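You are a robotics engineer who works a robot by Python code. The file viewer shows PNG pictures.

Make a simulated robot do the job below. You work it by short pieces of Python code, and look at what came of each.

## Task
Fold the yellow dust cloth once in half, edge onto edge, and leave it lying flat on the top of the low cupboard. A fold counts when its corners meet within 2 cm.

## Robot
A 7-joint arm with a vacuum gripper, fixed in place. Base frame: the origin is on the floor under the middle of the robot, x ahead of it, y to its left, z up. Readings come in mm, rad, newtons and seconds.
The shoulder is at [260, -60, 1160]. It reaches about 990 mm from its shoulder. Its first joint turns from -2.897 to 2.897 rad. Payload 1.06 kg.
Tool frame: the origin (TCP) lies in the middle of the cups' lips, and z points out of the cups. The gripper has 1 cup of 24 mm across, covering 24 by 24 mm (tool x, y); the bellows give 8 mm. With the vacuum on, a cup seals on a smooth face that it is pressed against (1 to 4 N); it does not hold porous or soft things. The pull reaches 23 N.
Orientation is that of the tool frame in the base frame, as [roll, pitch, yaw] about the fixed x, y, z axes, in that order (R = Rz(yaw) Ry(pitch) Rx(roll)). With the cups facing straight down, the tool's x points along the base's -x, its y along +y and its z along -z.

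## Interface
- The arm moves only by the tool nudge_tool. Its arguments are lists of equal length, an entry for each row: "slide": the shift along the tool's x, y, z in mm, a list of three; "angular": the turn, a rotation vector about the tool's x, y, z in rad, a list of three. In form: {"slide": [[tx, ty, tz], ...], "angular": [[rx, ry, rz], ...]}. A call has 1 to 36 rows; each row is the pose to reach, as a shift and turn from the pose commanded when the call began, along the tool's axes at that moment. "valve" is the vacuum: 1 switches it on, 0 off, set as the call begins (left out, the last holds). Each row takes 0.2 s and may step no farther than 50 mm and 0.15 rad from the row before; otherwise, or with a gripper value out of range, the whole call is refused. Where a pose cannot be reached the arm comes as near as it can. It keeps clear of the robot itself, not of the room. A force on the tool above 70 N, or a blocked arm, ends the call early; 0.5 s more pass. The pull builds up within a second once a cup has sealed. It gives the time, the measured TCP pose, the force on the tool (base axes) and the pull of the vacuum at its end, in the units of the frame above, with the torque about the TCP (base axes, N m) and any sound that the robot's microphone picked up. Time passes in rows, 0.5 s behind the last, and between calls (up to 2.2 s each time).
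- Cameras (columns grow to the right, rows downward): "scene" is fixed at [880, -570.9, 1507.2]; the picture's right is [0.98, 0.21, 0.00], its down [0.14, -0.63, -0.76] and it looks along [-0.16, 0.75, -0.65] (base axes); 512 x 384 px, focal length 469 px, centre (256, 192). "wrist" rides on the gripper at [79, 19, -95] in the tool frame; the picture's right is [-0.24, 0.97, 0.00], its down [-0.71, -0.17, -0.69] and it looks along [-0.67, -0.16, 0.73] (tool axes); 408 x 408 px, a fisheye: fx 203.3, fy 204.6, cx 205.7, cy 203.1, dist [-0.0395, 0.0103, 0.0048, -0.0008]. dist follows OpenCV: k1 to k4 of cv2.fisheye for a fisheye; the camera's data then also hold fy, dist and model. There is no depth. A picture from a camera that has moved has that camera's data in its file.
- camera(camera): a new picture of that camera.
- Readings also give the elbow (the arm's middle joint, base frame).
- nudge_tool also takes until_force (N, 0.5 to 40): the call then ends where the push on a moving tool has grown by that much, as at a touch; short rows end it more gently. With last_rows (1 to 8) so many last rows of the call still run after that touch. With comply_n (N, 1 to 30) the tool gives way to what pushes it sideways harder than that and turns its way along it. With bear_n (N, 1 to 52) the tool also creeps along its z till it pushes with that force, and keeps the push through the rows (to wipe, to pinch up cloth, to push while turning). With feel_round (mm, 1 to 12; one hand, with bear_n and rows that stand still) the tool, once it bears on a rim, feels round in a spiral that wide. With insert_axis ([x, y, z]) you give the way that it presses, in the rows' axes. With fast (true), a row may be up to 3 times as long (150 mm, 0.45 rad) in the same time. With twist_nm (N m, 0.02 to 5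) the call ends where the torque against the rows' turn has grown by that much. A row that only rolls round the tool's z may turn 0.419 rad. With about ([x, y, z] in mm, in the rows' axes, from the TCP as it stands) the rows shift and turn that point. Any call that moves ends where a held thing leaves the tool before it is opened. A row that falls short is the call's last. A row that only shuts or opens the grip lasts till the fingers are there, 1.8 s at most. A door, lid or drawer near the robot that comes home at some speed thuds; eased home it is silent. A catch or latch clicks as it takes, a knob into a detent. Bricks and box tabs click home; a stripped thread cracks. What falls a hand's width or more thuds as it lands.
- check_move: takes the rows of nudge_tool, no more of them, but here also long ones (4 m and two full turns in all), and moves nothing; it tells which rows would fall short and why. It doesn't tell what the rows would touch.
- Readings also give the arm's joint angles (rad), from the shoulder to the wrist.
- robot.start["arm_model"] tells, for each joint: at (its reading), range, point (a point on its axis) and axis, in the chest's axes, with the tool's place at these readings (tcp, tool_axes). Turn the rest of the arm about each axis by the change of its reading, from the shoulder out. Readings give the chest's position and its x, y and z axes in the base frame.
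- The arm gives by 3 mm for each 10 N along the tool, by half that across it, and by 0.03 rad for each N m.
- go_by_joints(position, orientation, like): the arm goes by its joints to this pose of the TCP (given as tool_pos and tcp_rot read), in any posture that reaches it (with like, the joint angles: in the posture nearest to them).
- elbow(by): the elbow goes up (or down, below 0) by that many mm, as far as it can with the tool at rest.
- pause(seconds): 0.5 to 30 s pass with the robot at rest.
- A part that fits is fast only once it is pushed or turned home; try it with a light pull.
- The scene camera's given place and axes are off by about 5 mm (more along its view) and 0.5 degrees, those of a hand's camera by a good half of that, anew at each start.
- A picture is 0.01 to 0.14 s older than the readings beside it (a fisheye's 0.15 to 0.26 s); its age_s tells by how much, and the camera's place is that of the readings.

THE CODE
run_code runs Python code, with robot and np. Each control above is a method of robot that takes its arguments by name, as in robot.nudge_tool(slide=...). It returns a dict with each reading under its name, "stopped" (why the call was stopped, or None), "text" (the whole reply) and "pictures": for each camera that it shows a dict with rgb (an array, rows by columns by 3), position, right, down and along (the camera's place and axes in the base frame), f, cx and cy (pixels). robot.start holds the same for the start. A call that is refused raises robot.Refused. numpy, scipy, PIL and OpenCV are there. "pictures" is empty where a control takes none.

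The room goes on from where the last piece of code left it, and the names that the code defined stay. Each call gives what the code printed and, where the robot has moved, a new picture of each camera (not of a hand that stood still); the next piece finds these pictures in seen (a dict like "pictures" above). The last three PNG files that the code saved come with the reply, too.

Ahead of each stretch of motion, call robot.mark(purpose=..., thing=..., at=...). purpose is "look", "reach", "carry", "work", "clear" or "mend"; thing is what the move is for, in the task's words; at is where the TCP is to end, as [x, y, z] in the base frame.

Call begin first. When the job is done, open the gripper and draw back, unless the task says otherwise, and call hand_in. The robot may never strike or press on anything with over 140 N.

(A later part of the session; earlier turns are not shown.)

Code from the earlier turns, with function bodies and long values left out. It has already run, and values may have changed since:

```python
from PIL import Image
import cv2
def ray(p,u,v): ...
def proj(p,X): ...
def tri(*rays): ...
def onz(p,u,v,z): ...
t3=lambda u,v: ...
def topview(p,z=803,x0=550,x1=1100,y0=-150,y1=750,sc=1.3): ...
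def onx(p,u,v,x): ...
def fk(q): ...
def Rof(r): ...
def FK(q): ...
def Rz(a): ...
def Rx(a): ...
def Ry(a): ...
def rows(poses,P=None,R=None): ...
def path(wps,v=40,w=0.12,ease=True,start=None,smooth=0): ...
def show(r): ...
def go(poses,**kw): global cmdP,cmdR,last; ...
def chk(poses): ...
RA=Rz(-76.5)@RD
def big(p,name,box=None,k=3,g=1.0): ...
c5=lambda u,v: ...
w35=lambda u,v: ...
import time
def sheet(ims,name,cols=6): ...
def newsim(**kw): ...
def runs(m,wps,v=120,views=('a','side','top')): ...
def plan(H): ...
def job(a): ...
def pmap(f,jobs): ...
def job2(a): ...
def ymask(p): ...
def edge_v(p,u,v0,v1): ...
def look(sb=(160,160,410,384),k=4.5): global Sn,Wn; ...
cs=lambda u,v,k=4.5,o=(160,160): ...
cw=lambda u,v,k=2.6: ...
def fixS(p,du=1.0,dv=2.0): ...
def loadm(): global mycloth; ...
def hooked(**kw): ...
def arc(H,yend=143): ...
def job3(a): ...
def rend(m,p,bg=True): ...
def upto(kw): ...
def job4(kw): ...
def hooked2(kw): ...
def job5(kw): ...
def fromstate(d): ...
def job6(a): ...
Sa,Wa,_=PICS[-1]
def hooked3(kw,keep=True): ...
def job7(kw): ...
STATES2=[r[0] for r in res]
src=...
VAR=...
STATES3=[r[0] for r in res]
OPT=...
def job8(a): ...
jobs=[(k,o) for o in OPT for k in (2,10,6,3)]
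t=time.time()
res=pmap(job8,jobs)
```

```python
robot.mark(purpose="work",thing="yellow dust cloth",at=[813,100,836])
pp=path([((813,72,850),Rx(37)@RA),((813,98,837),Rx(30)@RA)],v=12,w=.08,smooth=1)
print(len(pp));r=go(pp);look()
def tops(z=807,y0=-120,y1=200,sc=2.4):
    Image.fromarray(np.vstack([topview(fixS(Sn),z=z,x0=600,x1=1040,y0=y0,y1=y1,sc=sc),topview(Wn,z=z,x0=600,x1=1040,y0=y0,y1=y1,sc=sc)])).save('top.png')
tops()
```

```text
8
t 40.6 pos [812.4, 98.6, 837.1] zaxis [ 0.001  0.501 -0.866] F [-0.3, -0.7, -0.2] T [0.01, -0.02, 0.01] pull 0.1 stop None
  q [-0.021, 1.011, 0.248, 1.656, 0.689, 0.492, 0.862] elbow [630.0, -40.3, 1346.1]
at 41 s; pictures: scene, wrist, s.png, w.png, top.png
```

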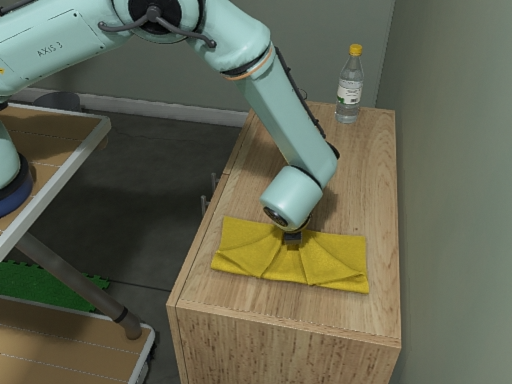

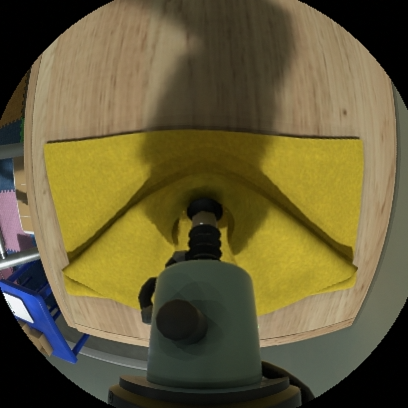

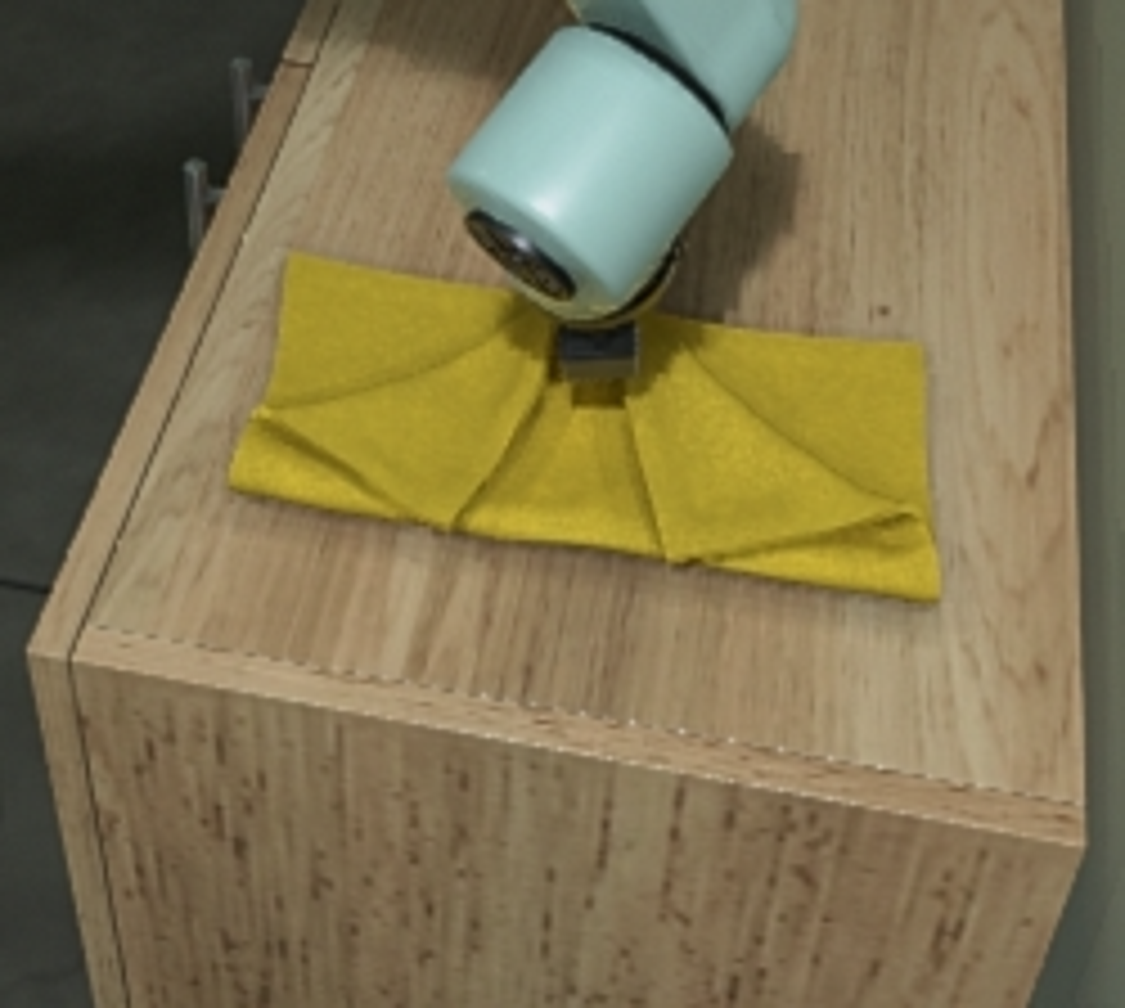

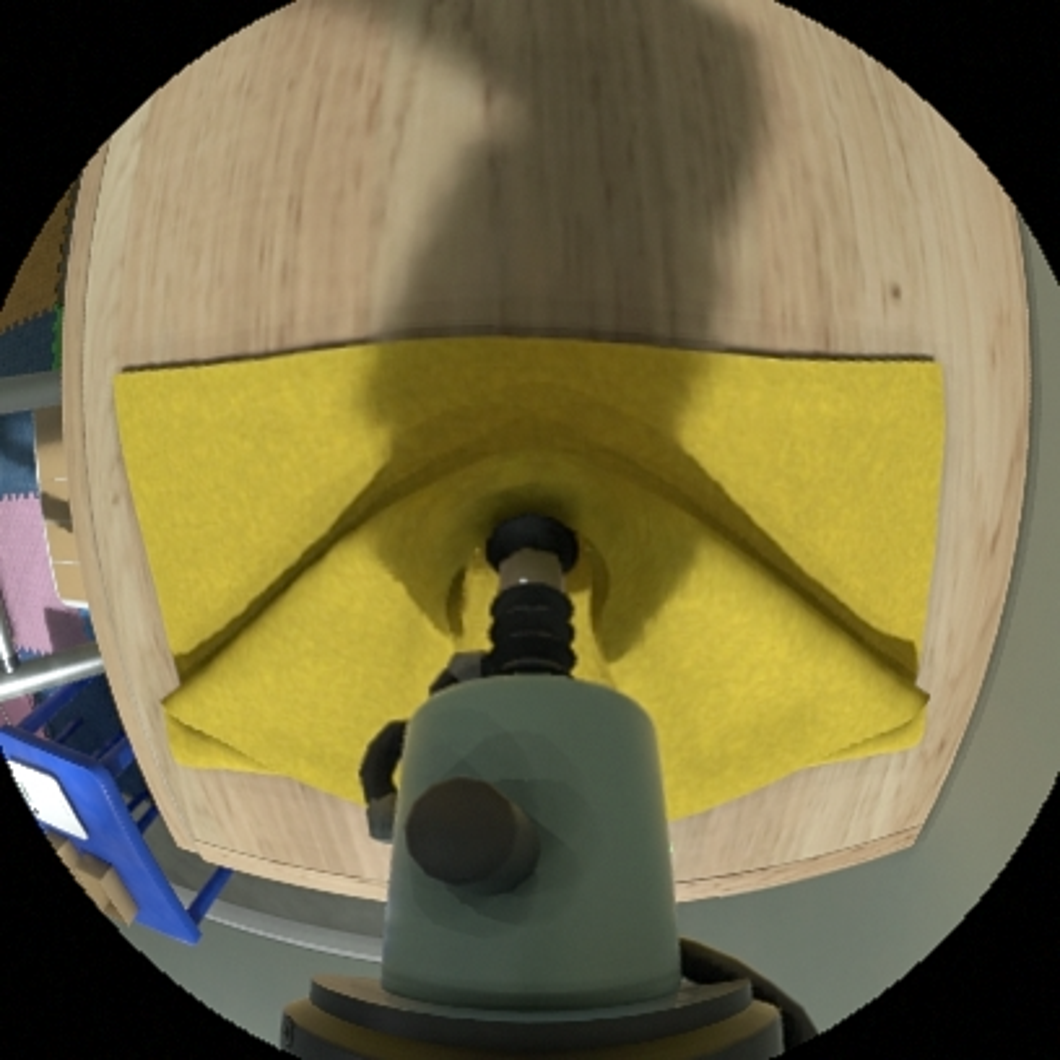

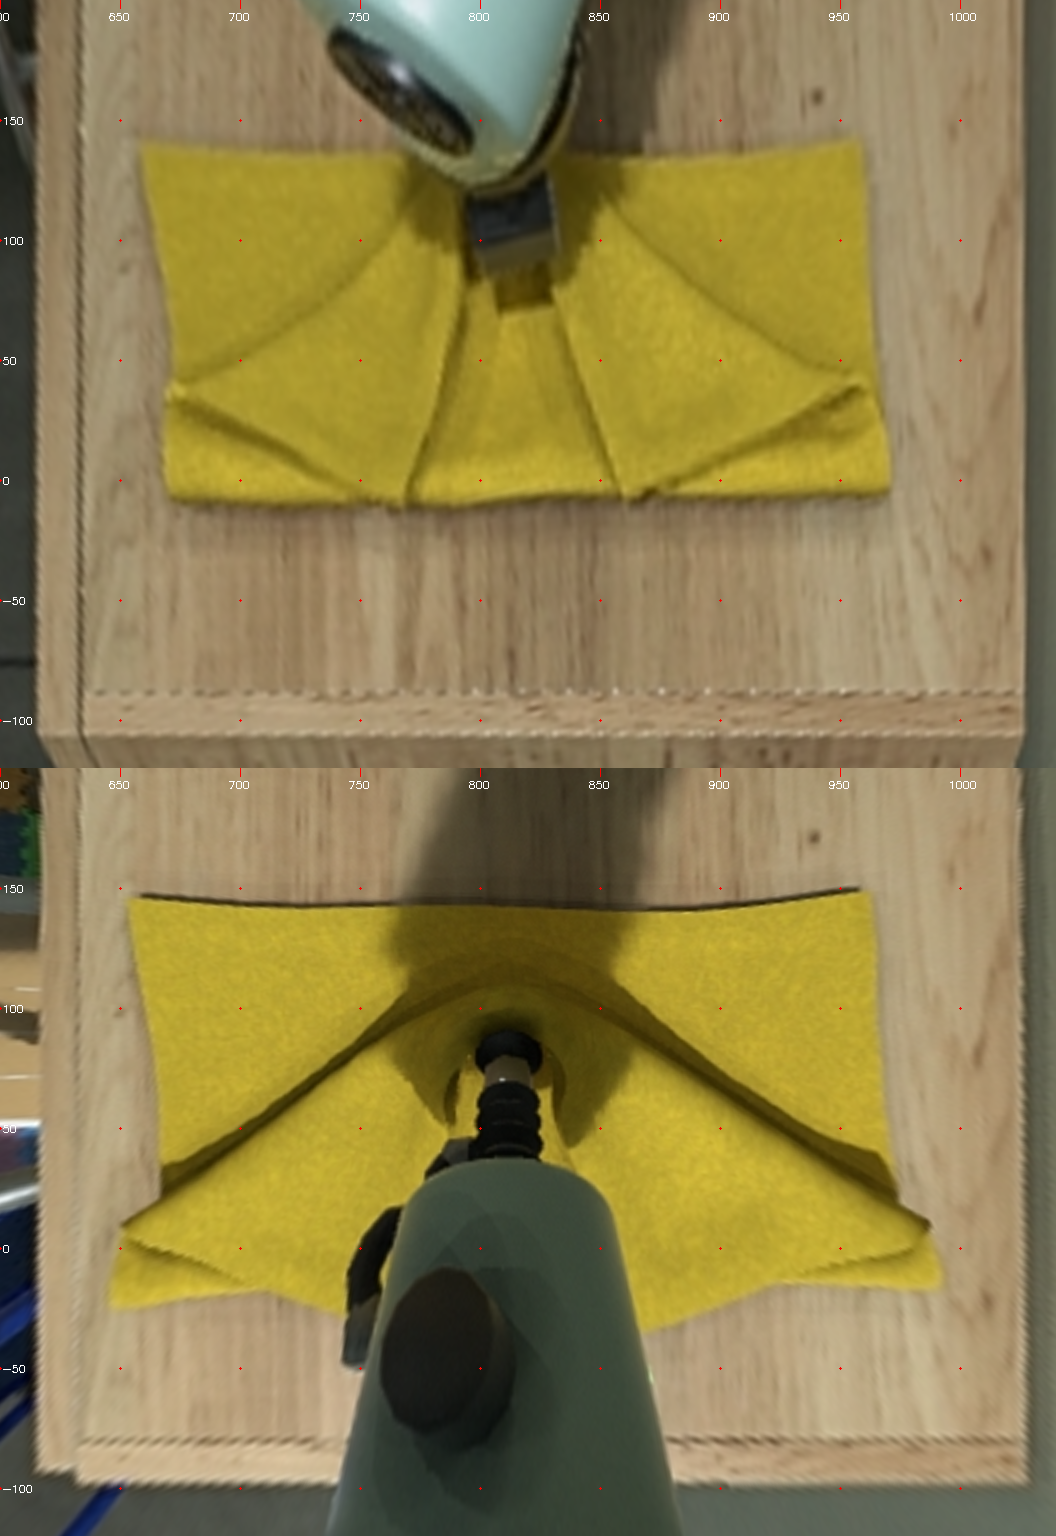

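```python
Sf=fixS(Sn)
print('crease ends',tri(ray(Wn,*cw(176,762)),ray(Sf,*cs(231,470))),tri(ray(Wn,*cw(921,742)),ray(Sf,*cs(939,583))))
print('wing rolls',tri(ray(Wn,*cw(163,702)),ray(Sf,*cs(255,411))),tri(ray(Wn,*cw(929,697)),ray(Sf,*cs(918,513))))
print('far corners',tri(ray(Wn,*cw(114,376)),ray(Sf,*cs(289,253))),tri(ray(Wn,*cw(942,364)),ray(Sf,*cs(921,343))))
robot.mark(purpose="work",thing="yellow dust cloth",at=[812,114,834])
pp=path([((812,113,834),Rx(27)@RA)],v=5,w=.08)
print(len(pp));r=go(pp);look();tops()
```

```text
crease ends (array([669.8,  -7.8, 823. ]), [4.5, 4.5]) (array([971.8,  -3.1, 820.3]), [3.8, 3.8])
wing rolls (array([673.5,  23.4, 824.7]), [2.0, 2.0]) (array([960.4,  25. , 827. ]), [2.6, 2.6])
far corners (array([655.5, 144. , 805.3]), [2.8, 2.8]) (array([960.2, 146.7, 805.8]), [2.9, 2.9])
5
t 42.0 pos [811.7, 112.5, 834.1] zaxis [ 0.002  0.455 -0.89 ] F [0.3, 0.0, 0.4] T [-0.01, 0.04, -0.01] pull 0.1 stop None
  q [-0.096, 1.007, 0.208, 1.653, 0.675, 0.468, 0.923] elbow [629.4, -13.4, 1346.3]
at 42 s; pictures: scene, wrist, s.png, w.png, top.png
```

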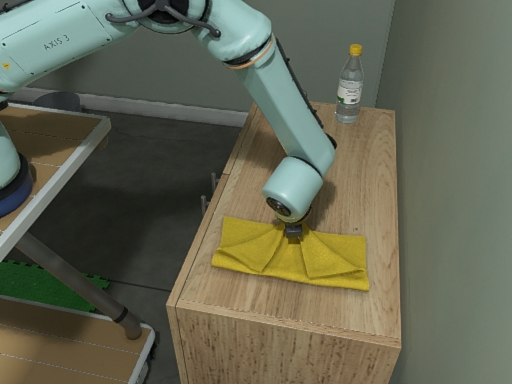

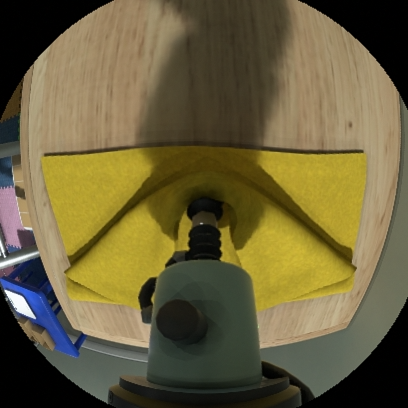

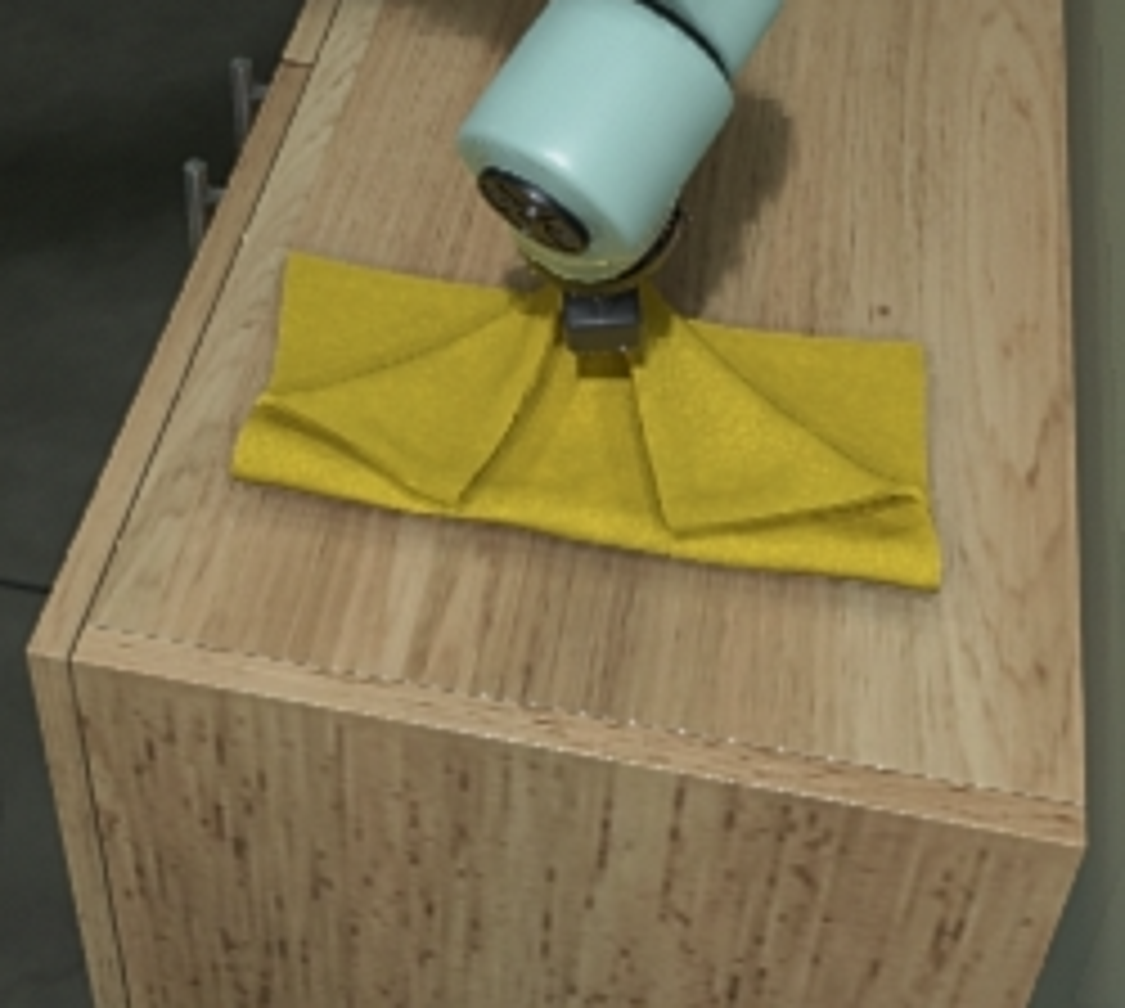

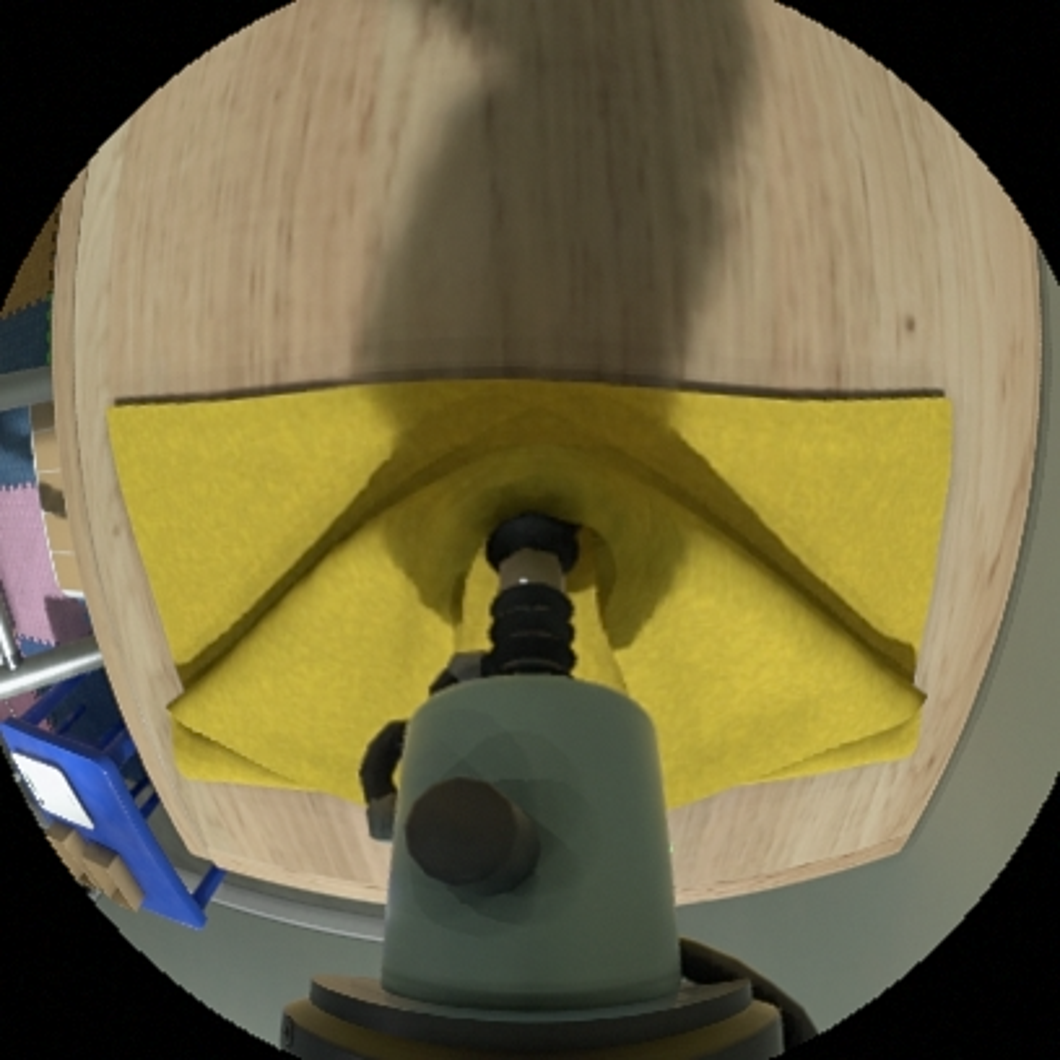

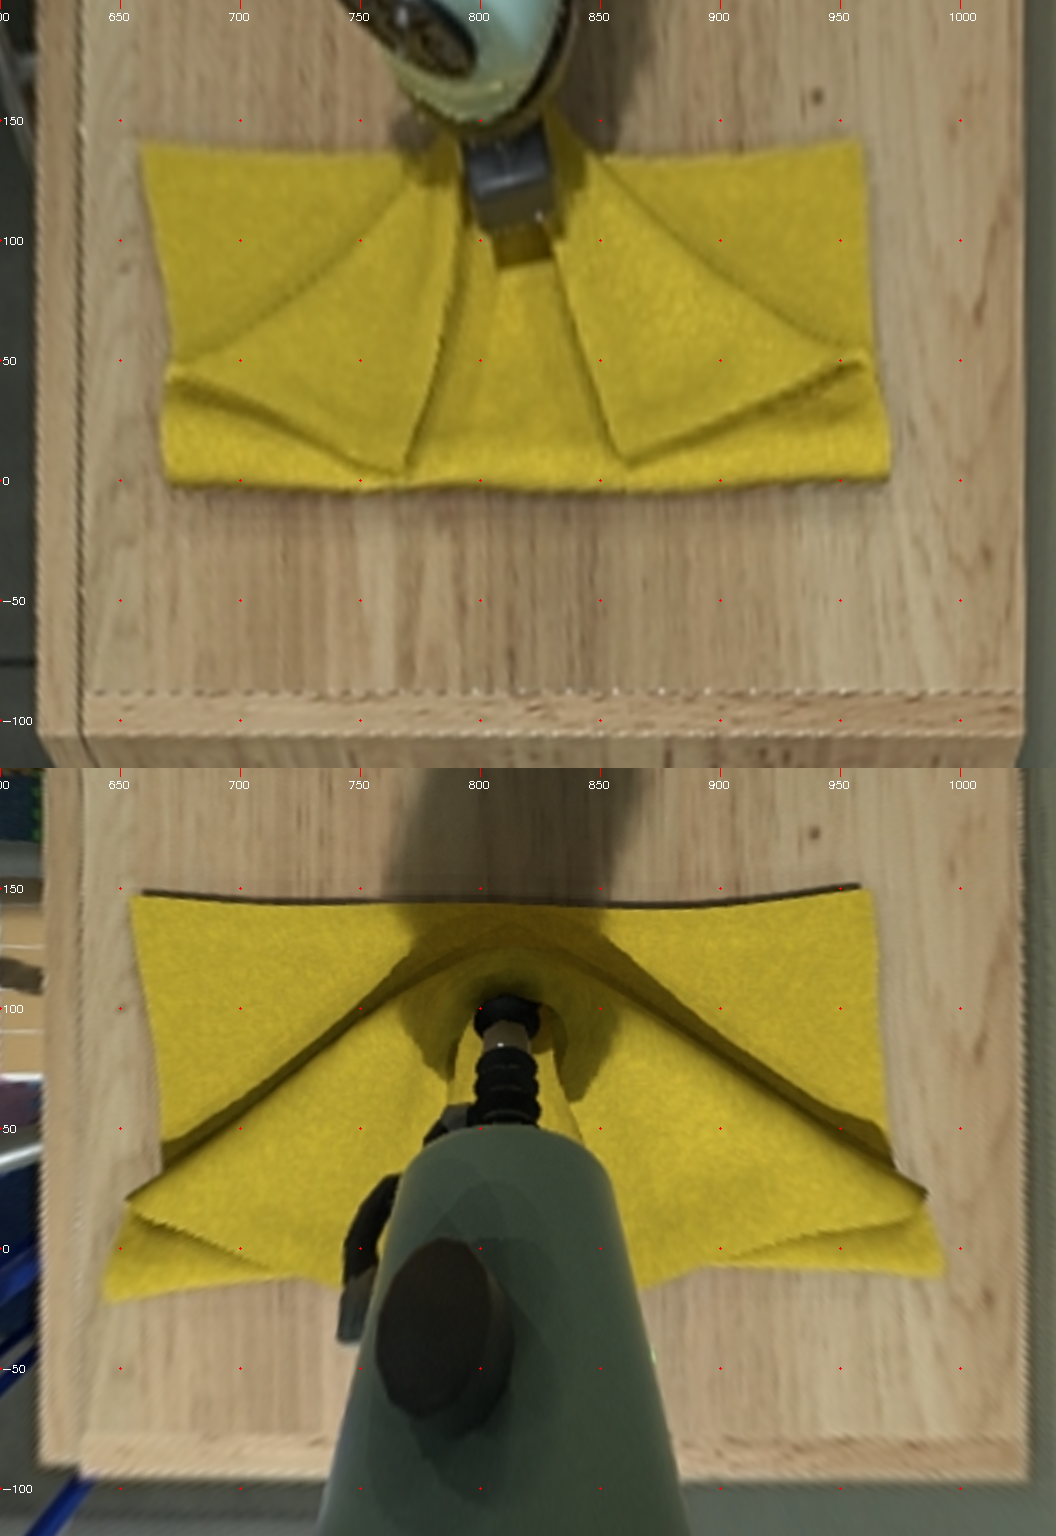

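```python
Sb,Wb=fixS(Sn),Wn
print('wing rolls',tri(ray(Wn,*cw(167,707)),ray(Sb,*cs(258,398))),tri(ray(Wn,*cw(926,697)),ray(Sb,*cs(920,492))))
src=open('mycloth.py').read().replace("s.K@(X+.004*V)","s.K@(X+.002*V)");open('mycloth.py','w').write(src);loadm()
DONE3=[((813,72,850),37),((812.4,98.6,837),30),((811.7,112.5,834),27)]
def job9(kw):
    m,c1=hooked3(kw);c2=m.X[[0,m.n-1]].round().tolist()
    for P,ph in DONE3: m.move(P,Rx(ph)@RA,np.linalg.norm(P-m.P)/70)
    m.wait(.4)
    im=cv2.resize(rend(m,Sb)[200:330,190:390],None,fx=2,fy=2);cv2.putText(im,str(list(kw.values())),(3,12),0,.45,(0,0,0),1);return m.__dict__,im,c2
VAR=[dict(c=c,mut=.5,muc=mc,n=n,shear=sh,comp=cp,nl=3) for n,c,mc,sh,cp in ((31,19,.6,.15,.2),(31,16,.6,.15,.2),(31,19,.6,.3,.3),(31,16,.35,.3,.3),(27,18,.4,.1,.2),(27,18,.9,.2,.2))]
t=time.time();res=pmap(job9,VAR);STATES4=[r[0] for r in res];VAR4=VAR
for kw,r in zip(VAR,res):
    X=r[0]['X'];n=kw['n'];print(kw,r[2],X[[0,n-1]].round().tolist(),'crease',X[n//2::n][n//3:][:,1].min().round(),'loop top',X[n//2::n][X[n//2::n,1]<30][:,2].max().round(),'far',X[-1].round())
sheet([r[1] for r in res],'sim10.png',3);print(time.time()-t)
```

```text
wing rolls (array([671.6,  33.7, 821.7]), [2.1, 2.1]) (array([960.9,  38.3, 824.9]), [2.5, 2.5])
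{'c': 19, 'mut': 0.5, 'muc': 0.6, 'n': 31, 'shear': 0.15, 'comp': 0.2, 'nl': 3} [[768.0, -82.0, 804.0], [865.0, -77.0, 804.0]] [[671.0, 137.0, 808.0], [906.0, 13.0, 819.0]] crease -6.0 loop top 819.0 far [965. 142. 804.]
{'c': 16, 'mut': 0.5, 'muc': 0.6, 'n': 31, 'shear': 0.15, 'comp': 0.2, 'nl': 3} [[765.0, -81.0, 804.0], [865.0, -80.0, 804.0]] [[745.0, -3.0, 819.0], [859.0, -10.0, 820.0]] crease -7.0 loop top 815.0 far [965. 142. 804.]
{'c': 19, 'mut': 0.5, 'muc': 0.6, 'n': 31, 'shear': 0.3, 'comp': 0.3, 'nl': 3} [[752.0, -74.0, 804.0], [879.0, -73.0, 804.0]] [[666.0, 132.0, 808.0], [955.0, 139.0, 808.0]] crease -6.0 loop top 820.0 far [965. 142. 804.]
{'c': 16, 'mut': 0.5, 'muc': 0.35, 'n': 31, 'shear': 0.3, 'comp': 0.3, 'nl': 3} [[758.0, -77.0, 804.0], [874.0, -76.0, 804.0]] [[670.0, 141.0, 808.0], [953.0, 146.0, 808.0]] crease -6.0 loop top 817.0 far [965. 142. 804.]
{'c': 18, 'mut': 0.5, 'muc': 0.4, 'n': 27, 'shear': 0.1, 'comp': 0.2, 'nl': 3} [[767.0, -81.0, 804.0], [862.0, -80.0, 804.0]] [[672.0, 74.0, 840.0], [845.0, -15.0, 810.0]] crease -6.0 loop top 813.0 far [965. 142. 804.]
{'c': 18, 'mut': 0.5, 'muc': 0.9, 'n': 27, 'shear': 0.2, 'comp': 0.2, 'nl': 3} [[759.0, -78.0, 804.0], [868.0, -79.0, 804.0]] [[670.0, 138.0, 808.0], [949.0, 61.0, 827.0]] crease -6.0 loop top 817.0 far [965. 142. 804.]
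87.14347958564758
at 42 s; pictures: sim10.png
```

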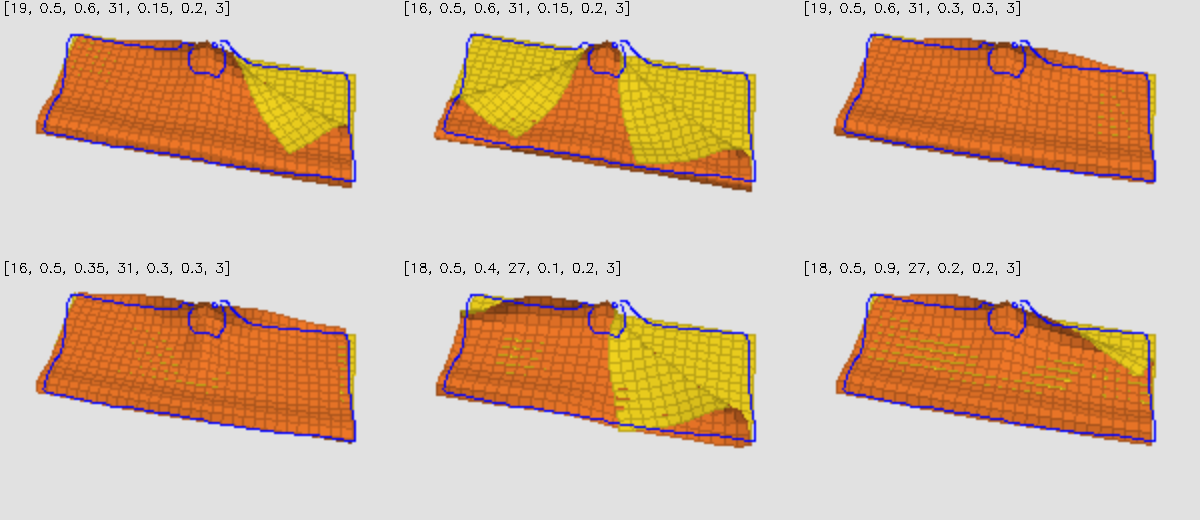

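```python
VAR=[dict(c=c,mut=.55,muc=mc,n=n,shear=sh,comp=cp,nl=3) for n,c,mc,sh,cp in ((31,19,1.,.12,.12),(31,18,.6,.1,.1),(31,17,1.,.15,.2),(31,20,.8,.15,.07),(31,20,1.2,.06,.25),(31,17,.5,.06,.2),(31,21,1.,.08,.1),(31,18,.8,.04,.5))]
t=time.time();res=pmap(job9,VAR);STATES4+=[r[0] for r in res];VAR4+=VAR
for kw,r in zip(VAR,res):
    X=r[0]['X'];n=kw['n'];print(kw,r[2],X[[0,n-1]].round().tolist(),'crease',X[n//2::n][n//3:][:,1].min().round(),'loop top',X[n//2::n][X[n//2::n,1]<30][:,2].max().round(),'far',X[-1].round())
sheet([r[1] for r in res],'sim11.png',4);print(time.time()-t)
```

```text
{'c': 19, 'mut': 0.55, 'muc': 1.0, 'n': 31, 'shear': 0.12, 'comp': 0.12, 'nl': 3} [[769.0, -83.0, 804.0], [859.0, -82.0, 804.0]] [[783.0, -17.0, 817.0], [846.0, -17.0, 817.0]] crease -7.0 loop top 816.0 far [965. 142. 804.]
{'c': 18, 'mut': 0.55, 'muc': 0.6, 'n': 31, 'shear': 0.1, 'comp': 0.1, 'nl': 3} [[772.0, -83.0, 804.0], [858.0, -82.0, 804.0]] [[788.0, -16.0, 816.0], [845.0, -15.0, 817.0]] crease -6.0 loop top 815.0 far [965. 142. 804.]
{'c': 17, 'mut': 0.55, 'muc': 1.0, 'n': 31, 'shear': 0.15, 'comp': 0.2, 'nl': 3} [[762.0, -81.0, 804.0], [866.0, -80.0, 804.0]] [[771.0, -12.0, 820.0], [861.0, -9.0, 820.0]] crease -7.0 loop top 816.0 far [965. 142. 804.]
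{'c': 20, 'mut': 0.55, 'muc': 0.8, 'n': 31, 'shear': 0.15, 'comp': 0.07, 'nl': 3} [[775.0, -83.0, 804.0], [854.0, -83.0, 804.0]] [[796.0, -20.0, 812.0], [835.0, -16.0, 815.0]] crease -5.0 loop top 813.0 far [965. 142. 804.]
{'c': 20, 'mut': 0.55, 'muc': 1.2, 'n': 31, 'shear': 0.06, 'comp': 0.25, 'nl': 3} [[767.0, -82.0, 804.0], [863.0, -81.0, 804.0]] [[777.0, -19.0, 820.0], [855.0, -15.0, 821.0]] crease -8.0 loop top 819.0 far [965. 142. 804.]
{'c': 17, 'mut': 0.55, 'muc': 0.5, 'n': 31, 'shear': 0.06, 'comp': 0.2, 'nl': 3} [[769.0, -81.0, 804.0], [860.0, -82.0, 804.0]] [[780.0, -14.0, 819.0], [848.0, -15.0, 820.0]] crease -7.0 loop top 816.0 far [965. 142. 804.]
{'c': 21, 'mut': 0.55, 'muc': 1.0, 'n': 31, 'shear': 0.08, 'comp': 0.1, 'nl': 3} [[776.0, -83.0, 804.0], [854.0, -83.0, 804.0]] [[793.0, -20.0, 813.0], [835.0, -19.0, 813.0]] crease -6.0 loop top 814.0 far [965. 142. 804.]
{'c': 18, 'mut': 0.55, 'muc': 0.8, 'n': 31, 'shear': 0.04, 'comp': 0.5, 'nl': 3} [[763.0, -81.0, 804.0], [866.0, -81.0, 804.0]] [[774.0, -16.0, 821.0], [886.0, 1.0, 820.0]] crease -7.0 loop top 819.0 far [965. 142. 804.]
160.72982168197632
at 42 s; pictures: sim11.png
```

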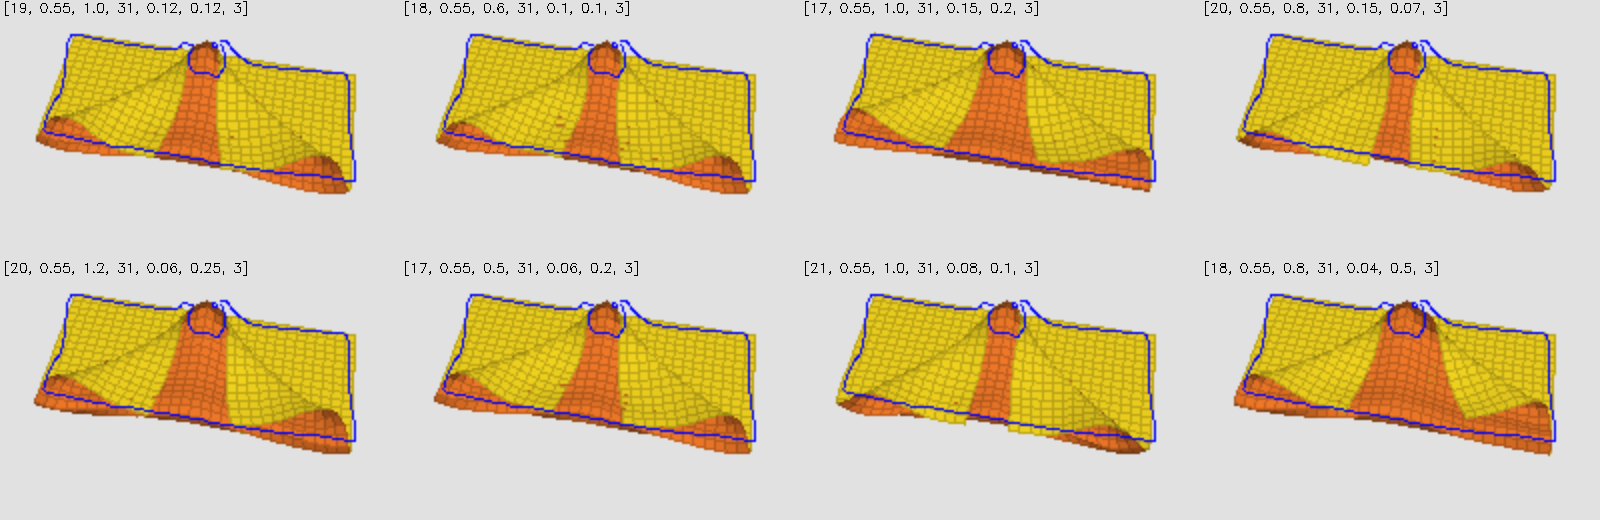

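```python
OPT=dict(
 release=[(812,116,820,5,0,.4),'rel',(812,70,824,0,0,.5)],
 unroll=[(812,128,828,-25,0,.8),'rel',(812,90,830,-25,0,.4)],
 swing=[(792,100,834,27,0,.25),(832,100,834,27,0,.4),(792,100,834,27,0,.4),(812,112,834,27,0,.25)],
 backlow=[(812,70,822,27,0,.5),(812,112,825,27,0,.5)],
 bob=[(812,85,885,27,0,.4),(812,112,825,27,0,.4)],
)
def play(m,W,cb=None):
    for w in W:
        if w=='rel': m.pin=None;continue
        x,y,z,ph,yw,T=w;m.move((x,y,z),Rz(yw)@Rx(ph)@RA,T)
        if cb: cb(m)
def job10(a):
    k,o=a;m=fromstate(STATES4[k]);ims=[]
    play(m,OPT[o]);m.wait(.6);ims.append(m.draw('top',size=260,label=f'{k}{o}'));ims.append(m.draw('a',size=260))
    return m.corners()[:,:2].tolist(),round(m.X[-5,1]),ims,m.__dict__
jobs=[(k,o) for o in OPT for k in (8,10,11)]
t=time.time();res=pmap(job10,jobs);R10=dict(zip(jobs,res))
for j,r in zip(jobs,res): print(j,r[:2])
sheet([im for r in res for im in r[2]],'sim12.png',6);print(time.time()-t)
```

```text
(8, 'release') ([[4.0, -20.0], [-11.0, -17.0]], 142)
(10, 'release') ([[4.0, -28.0], [-14.0, -17.0]], 142)
(11, 'release') ([[9.0, -17.0], [-104.0, -146.0]], 142)
(8, 'unroll') ([[4.0, -7.0], [-12.0, -2.0]], 142)
(10, 'unroll') ([[2.0, -15.0], [-12.0, -8.0]], 142)
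(11, 'unroll') ([[6.0, -9.0], [-13.0, -4.0]], 142)
(8, 'swing') ([[99.0, -150.0], [-19.0, -80.0]], 142)
(10, 'swing') ([[110.0, -158.0], [-23.0, -6.0]], 142)
(11, 'swing') ([[108.0, -152.0], [-38.0, -111.0]], 142)
(8, 'backlow') ([[1.0, -17.0], [-9.0, -10.0]], 142)
(10, 'backlow') ([[111.0, -158.0], [-9.0, -19.0]], 142)
(11, 'backlow') ([[3.0, -15.0], [-110.0, -145.0]], 142)
(8, 'bob') ([[82.0, -127.0], [-85.0, -123.0]], 142)
(10, 'bob') ([[-0.0, -22.0], [-10.0, -9.0]], 142)
(11, 'bob') ([[111.0, -153.0], [-98.0, -150.0]], 142)
86.94266557693481
at 42 s; pictures: sim12.png
```

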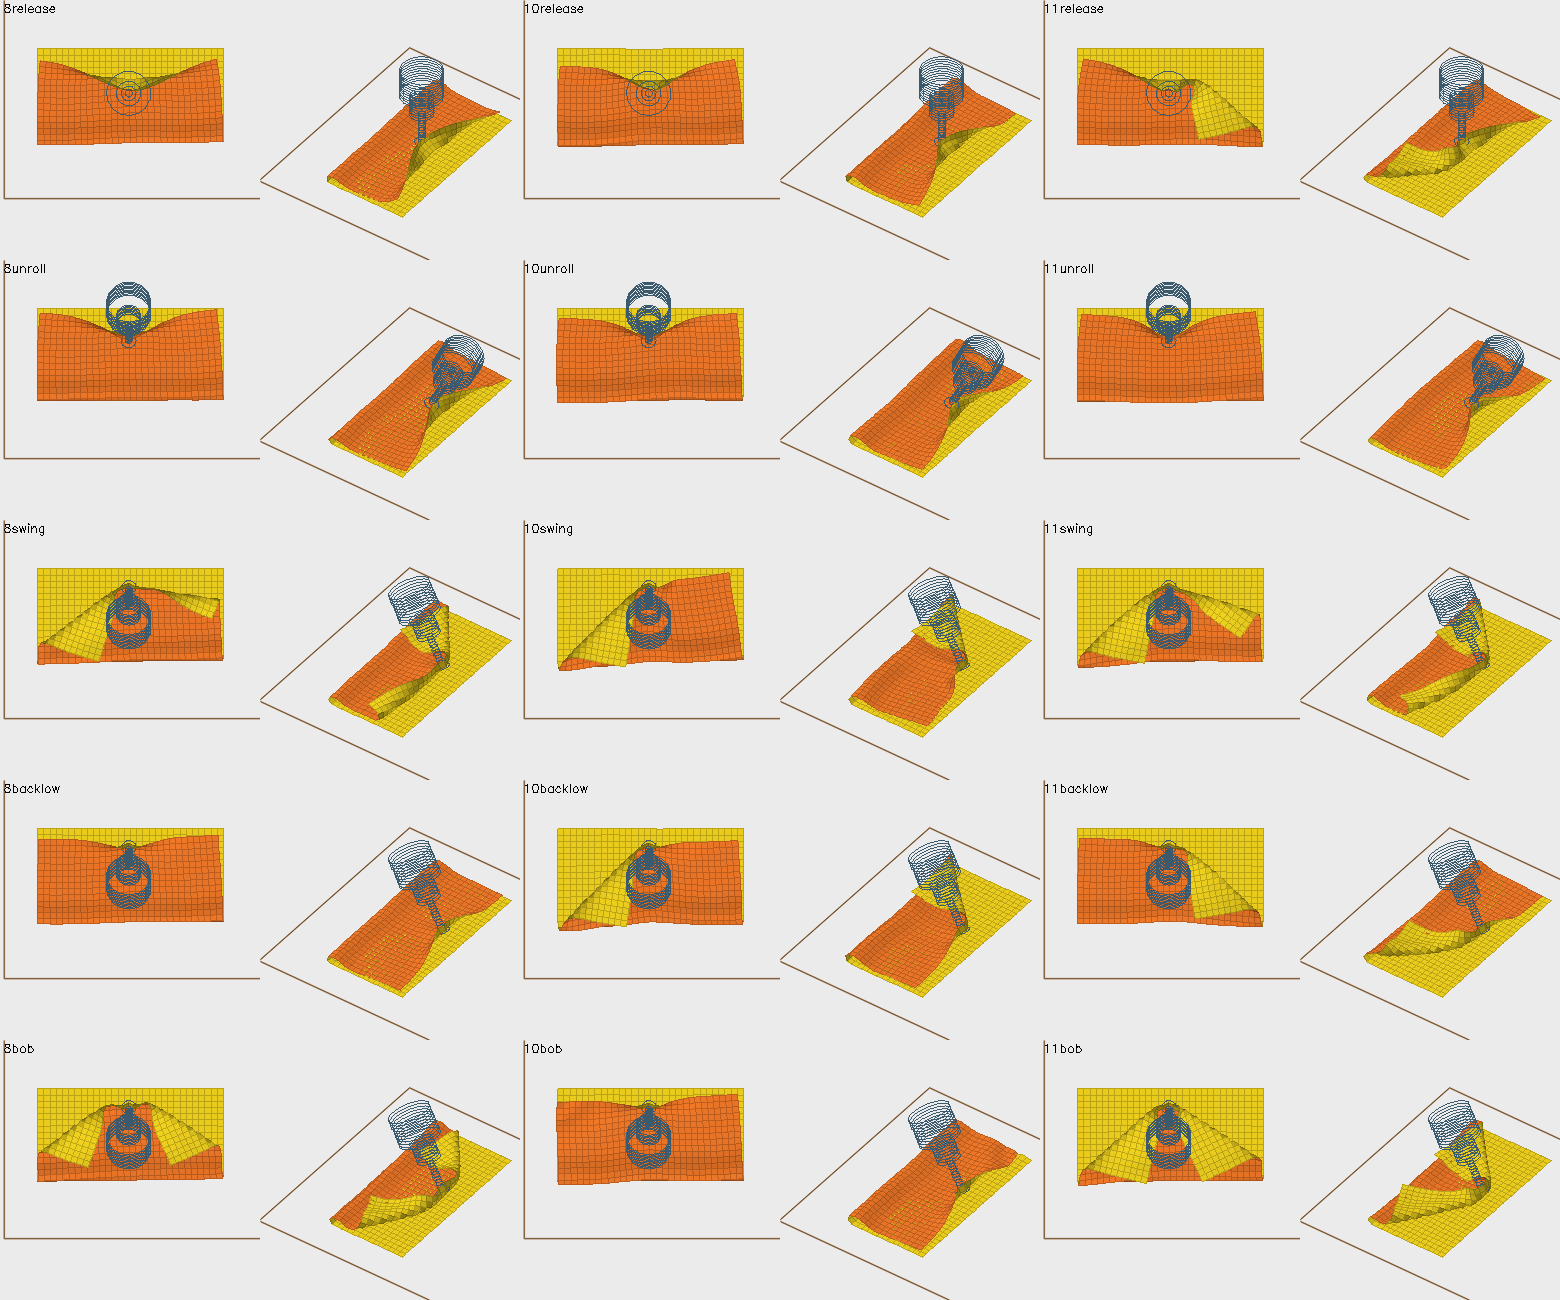

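```python
robot.mark(purpose="work",thing="yellow dust cloth",at=[812,123,825])
pp=path([((812,117,827),Rx(2)@RA),((812,123,825),Rx(-25)@RA)],v=10,w=.1,smooth=1)
c=robot.check_move(**rows(pp));print(len(pp),c['text'])
assert 'every row' in c['text']
r=go(pp);look();tops()
```

```text
11 every row is in reach
t 44.7 pos [811.9, 125.1, 823.9] zaxis [-0.001 -0.42  -0.908] F [-0.5, -0.4, -0.3] T [0.01, -0.03, 0.0] pull 0.1 stop None
  q [-0.935, 1.248, -0.562, 1.508, 0.271, 0.737, 1.778] elbow [511.7, 250.3, 1259.0]
at 45 s; pictures: scene, wrist, s.png, w.png, top.png
```

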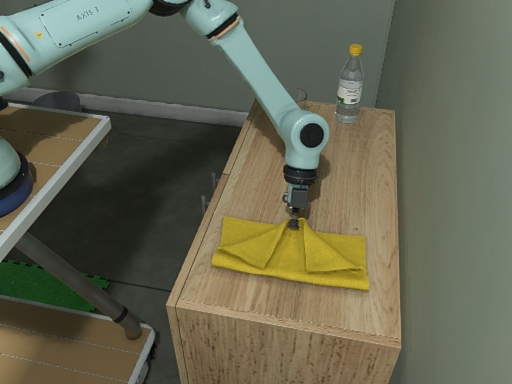

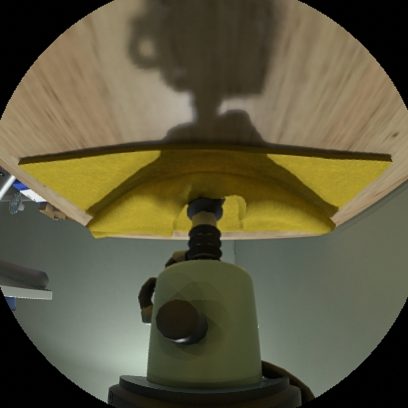

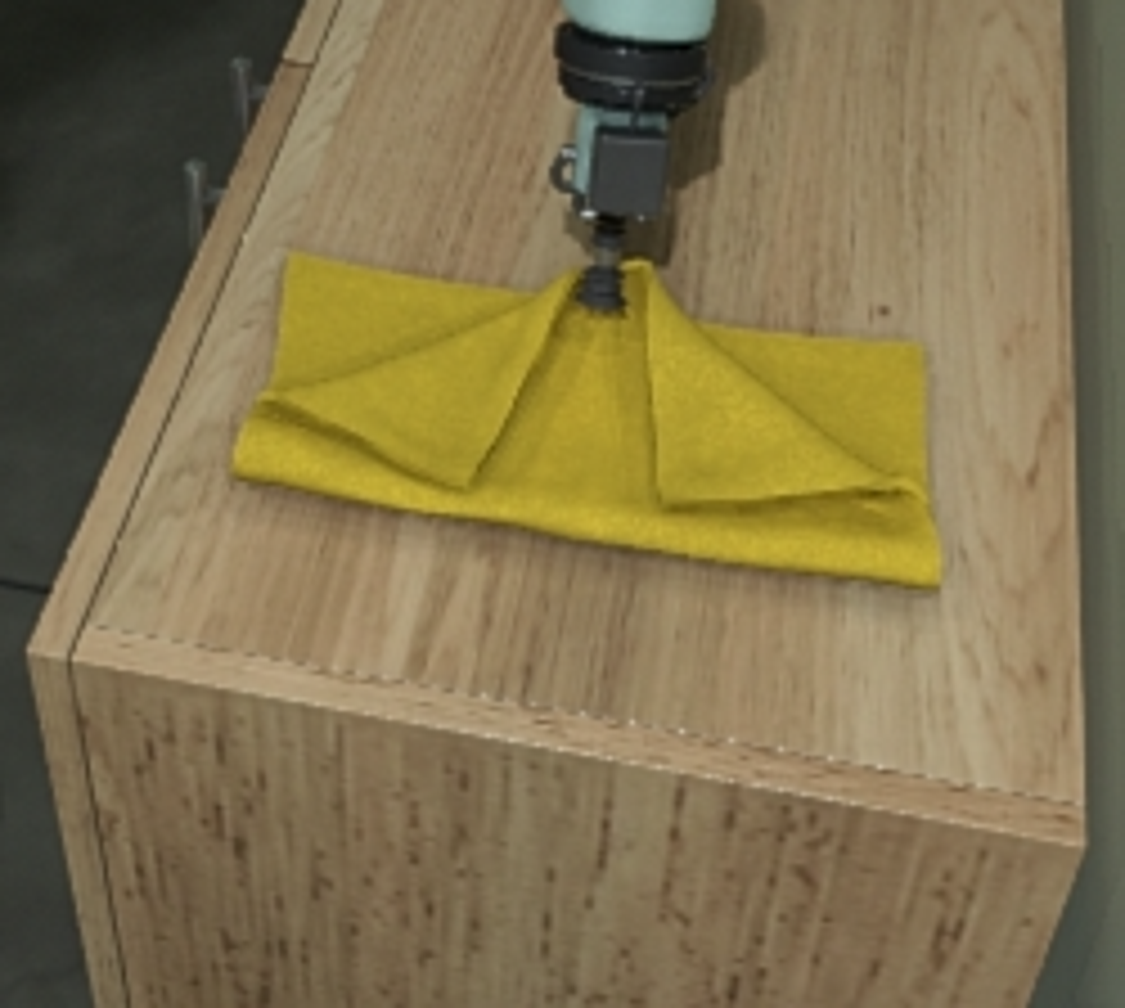

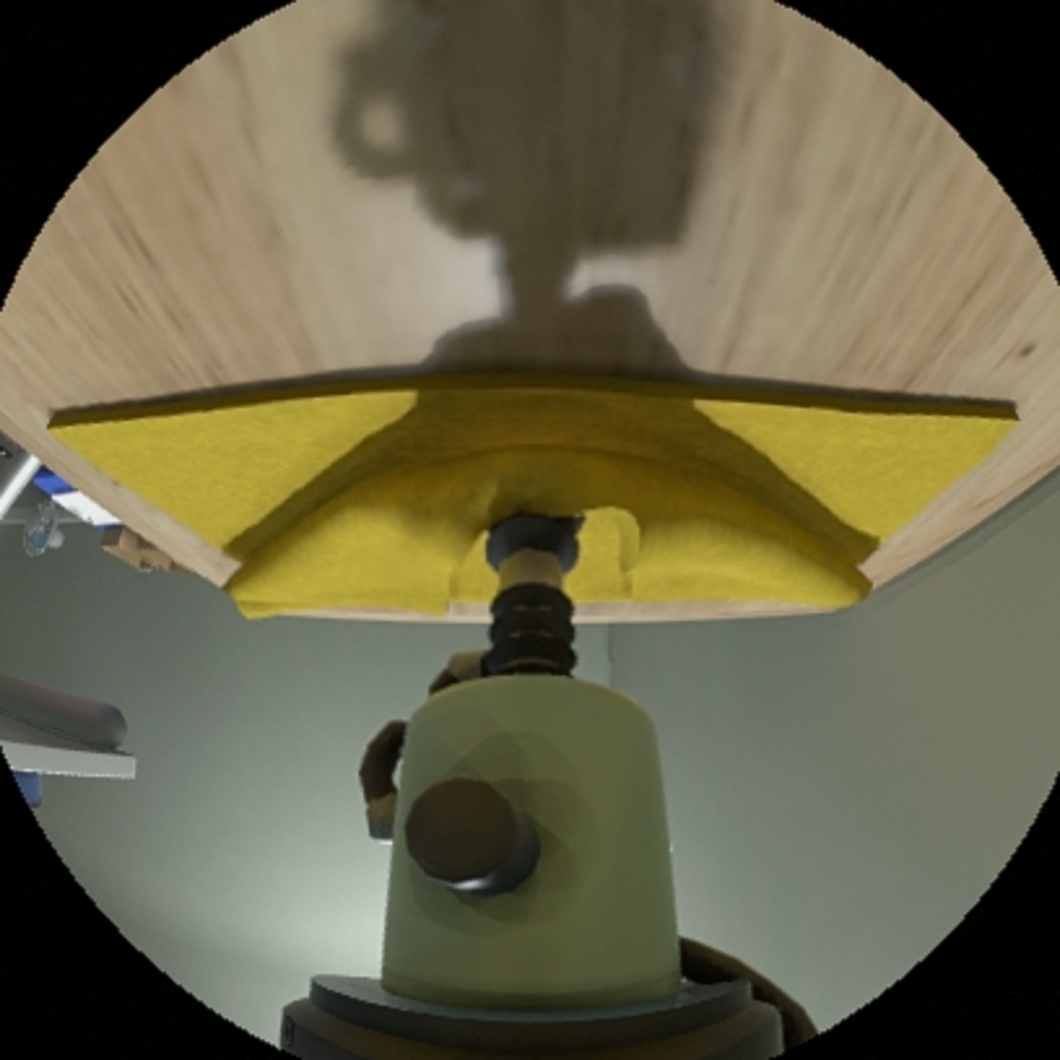

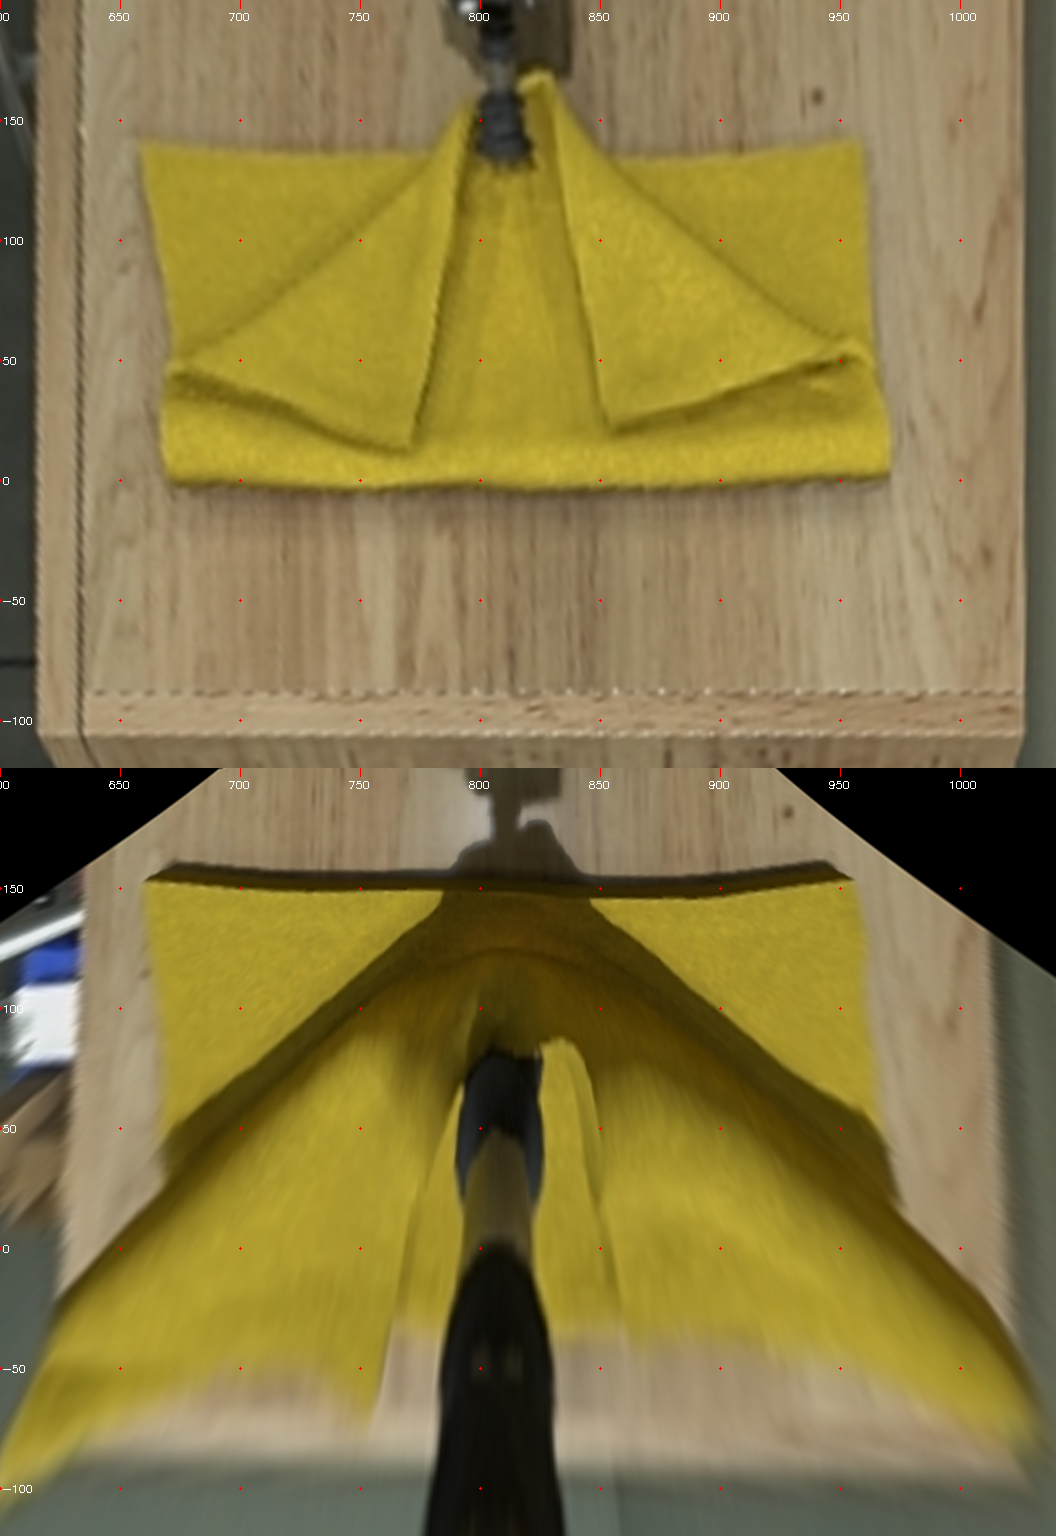

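```python
Sc,Wc=fixS(Sn),Wn
big(Sn,'s2.png',(235,200,355,295),11,.9);big(Wn,'w2.png',(130,140,290,260),8,.6)
print('R corner',tri(ray(Wn,*cw(630,594)),ray(Sc,*cs(662,505))),'L corner',tri(ray(Wn,*cw(447,610)),ray(Sc,*cs(470,488))))
print('R arch',tri(ray(Wn,*cw(630,513)),ray(Sc,*cs(643,262))))
```

```text
R corner (array([852.7,  13.7, 816. ]), [1.6, 1.6]) L corner (array([771.3,   3.9, 819.8]), [2.9, 2.9])
R arch (array([828.5, 141.6, 832.7]), [0.6, 0.6])
at 45 s; pictures: s2.png, w2.png
```

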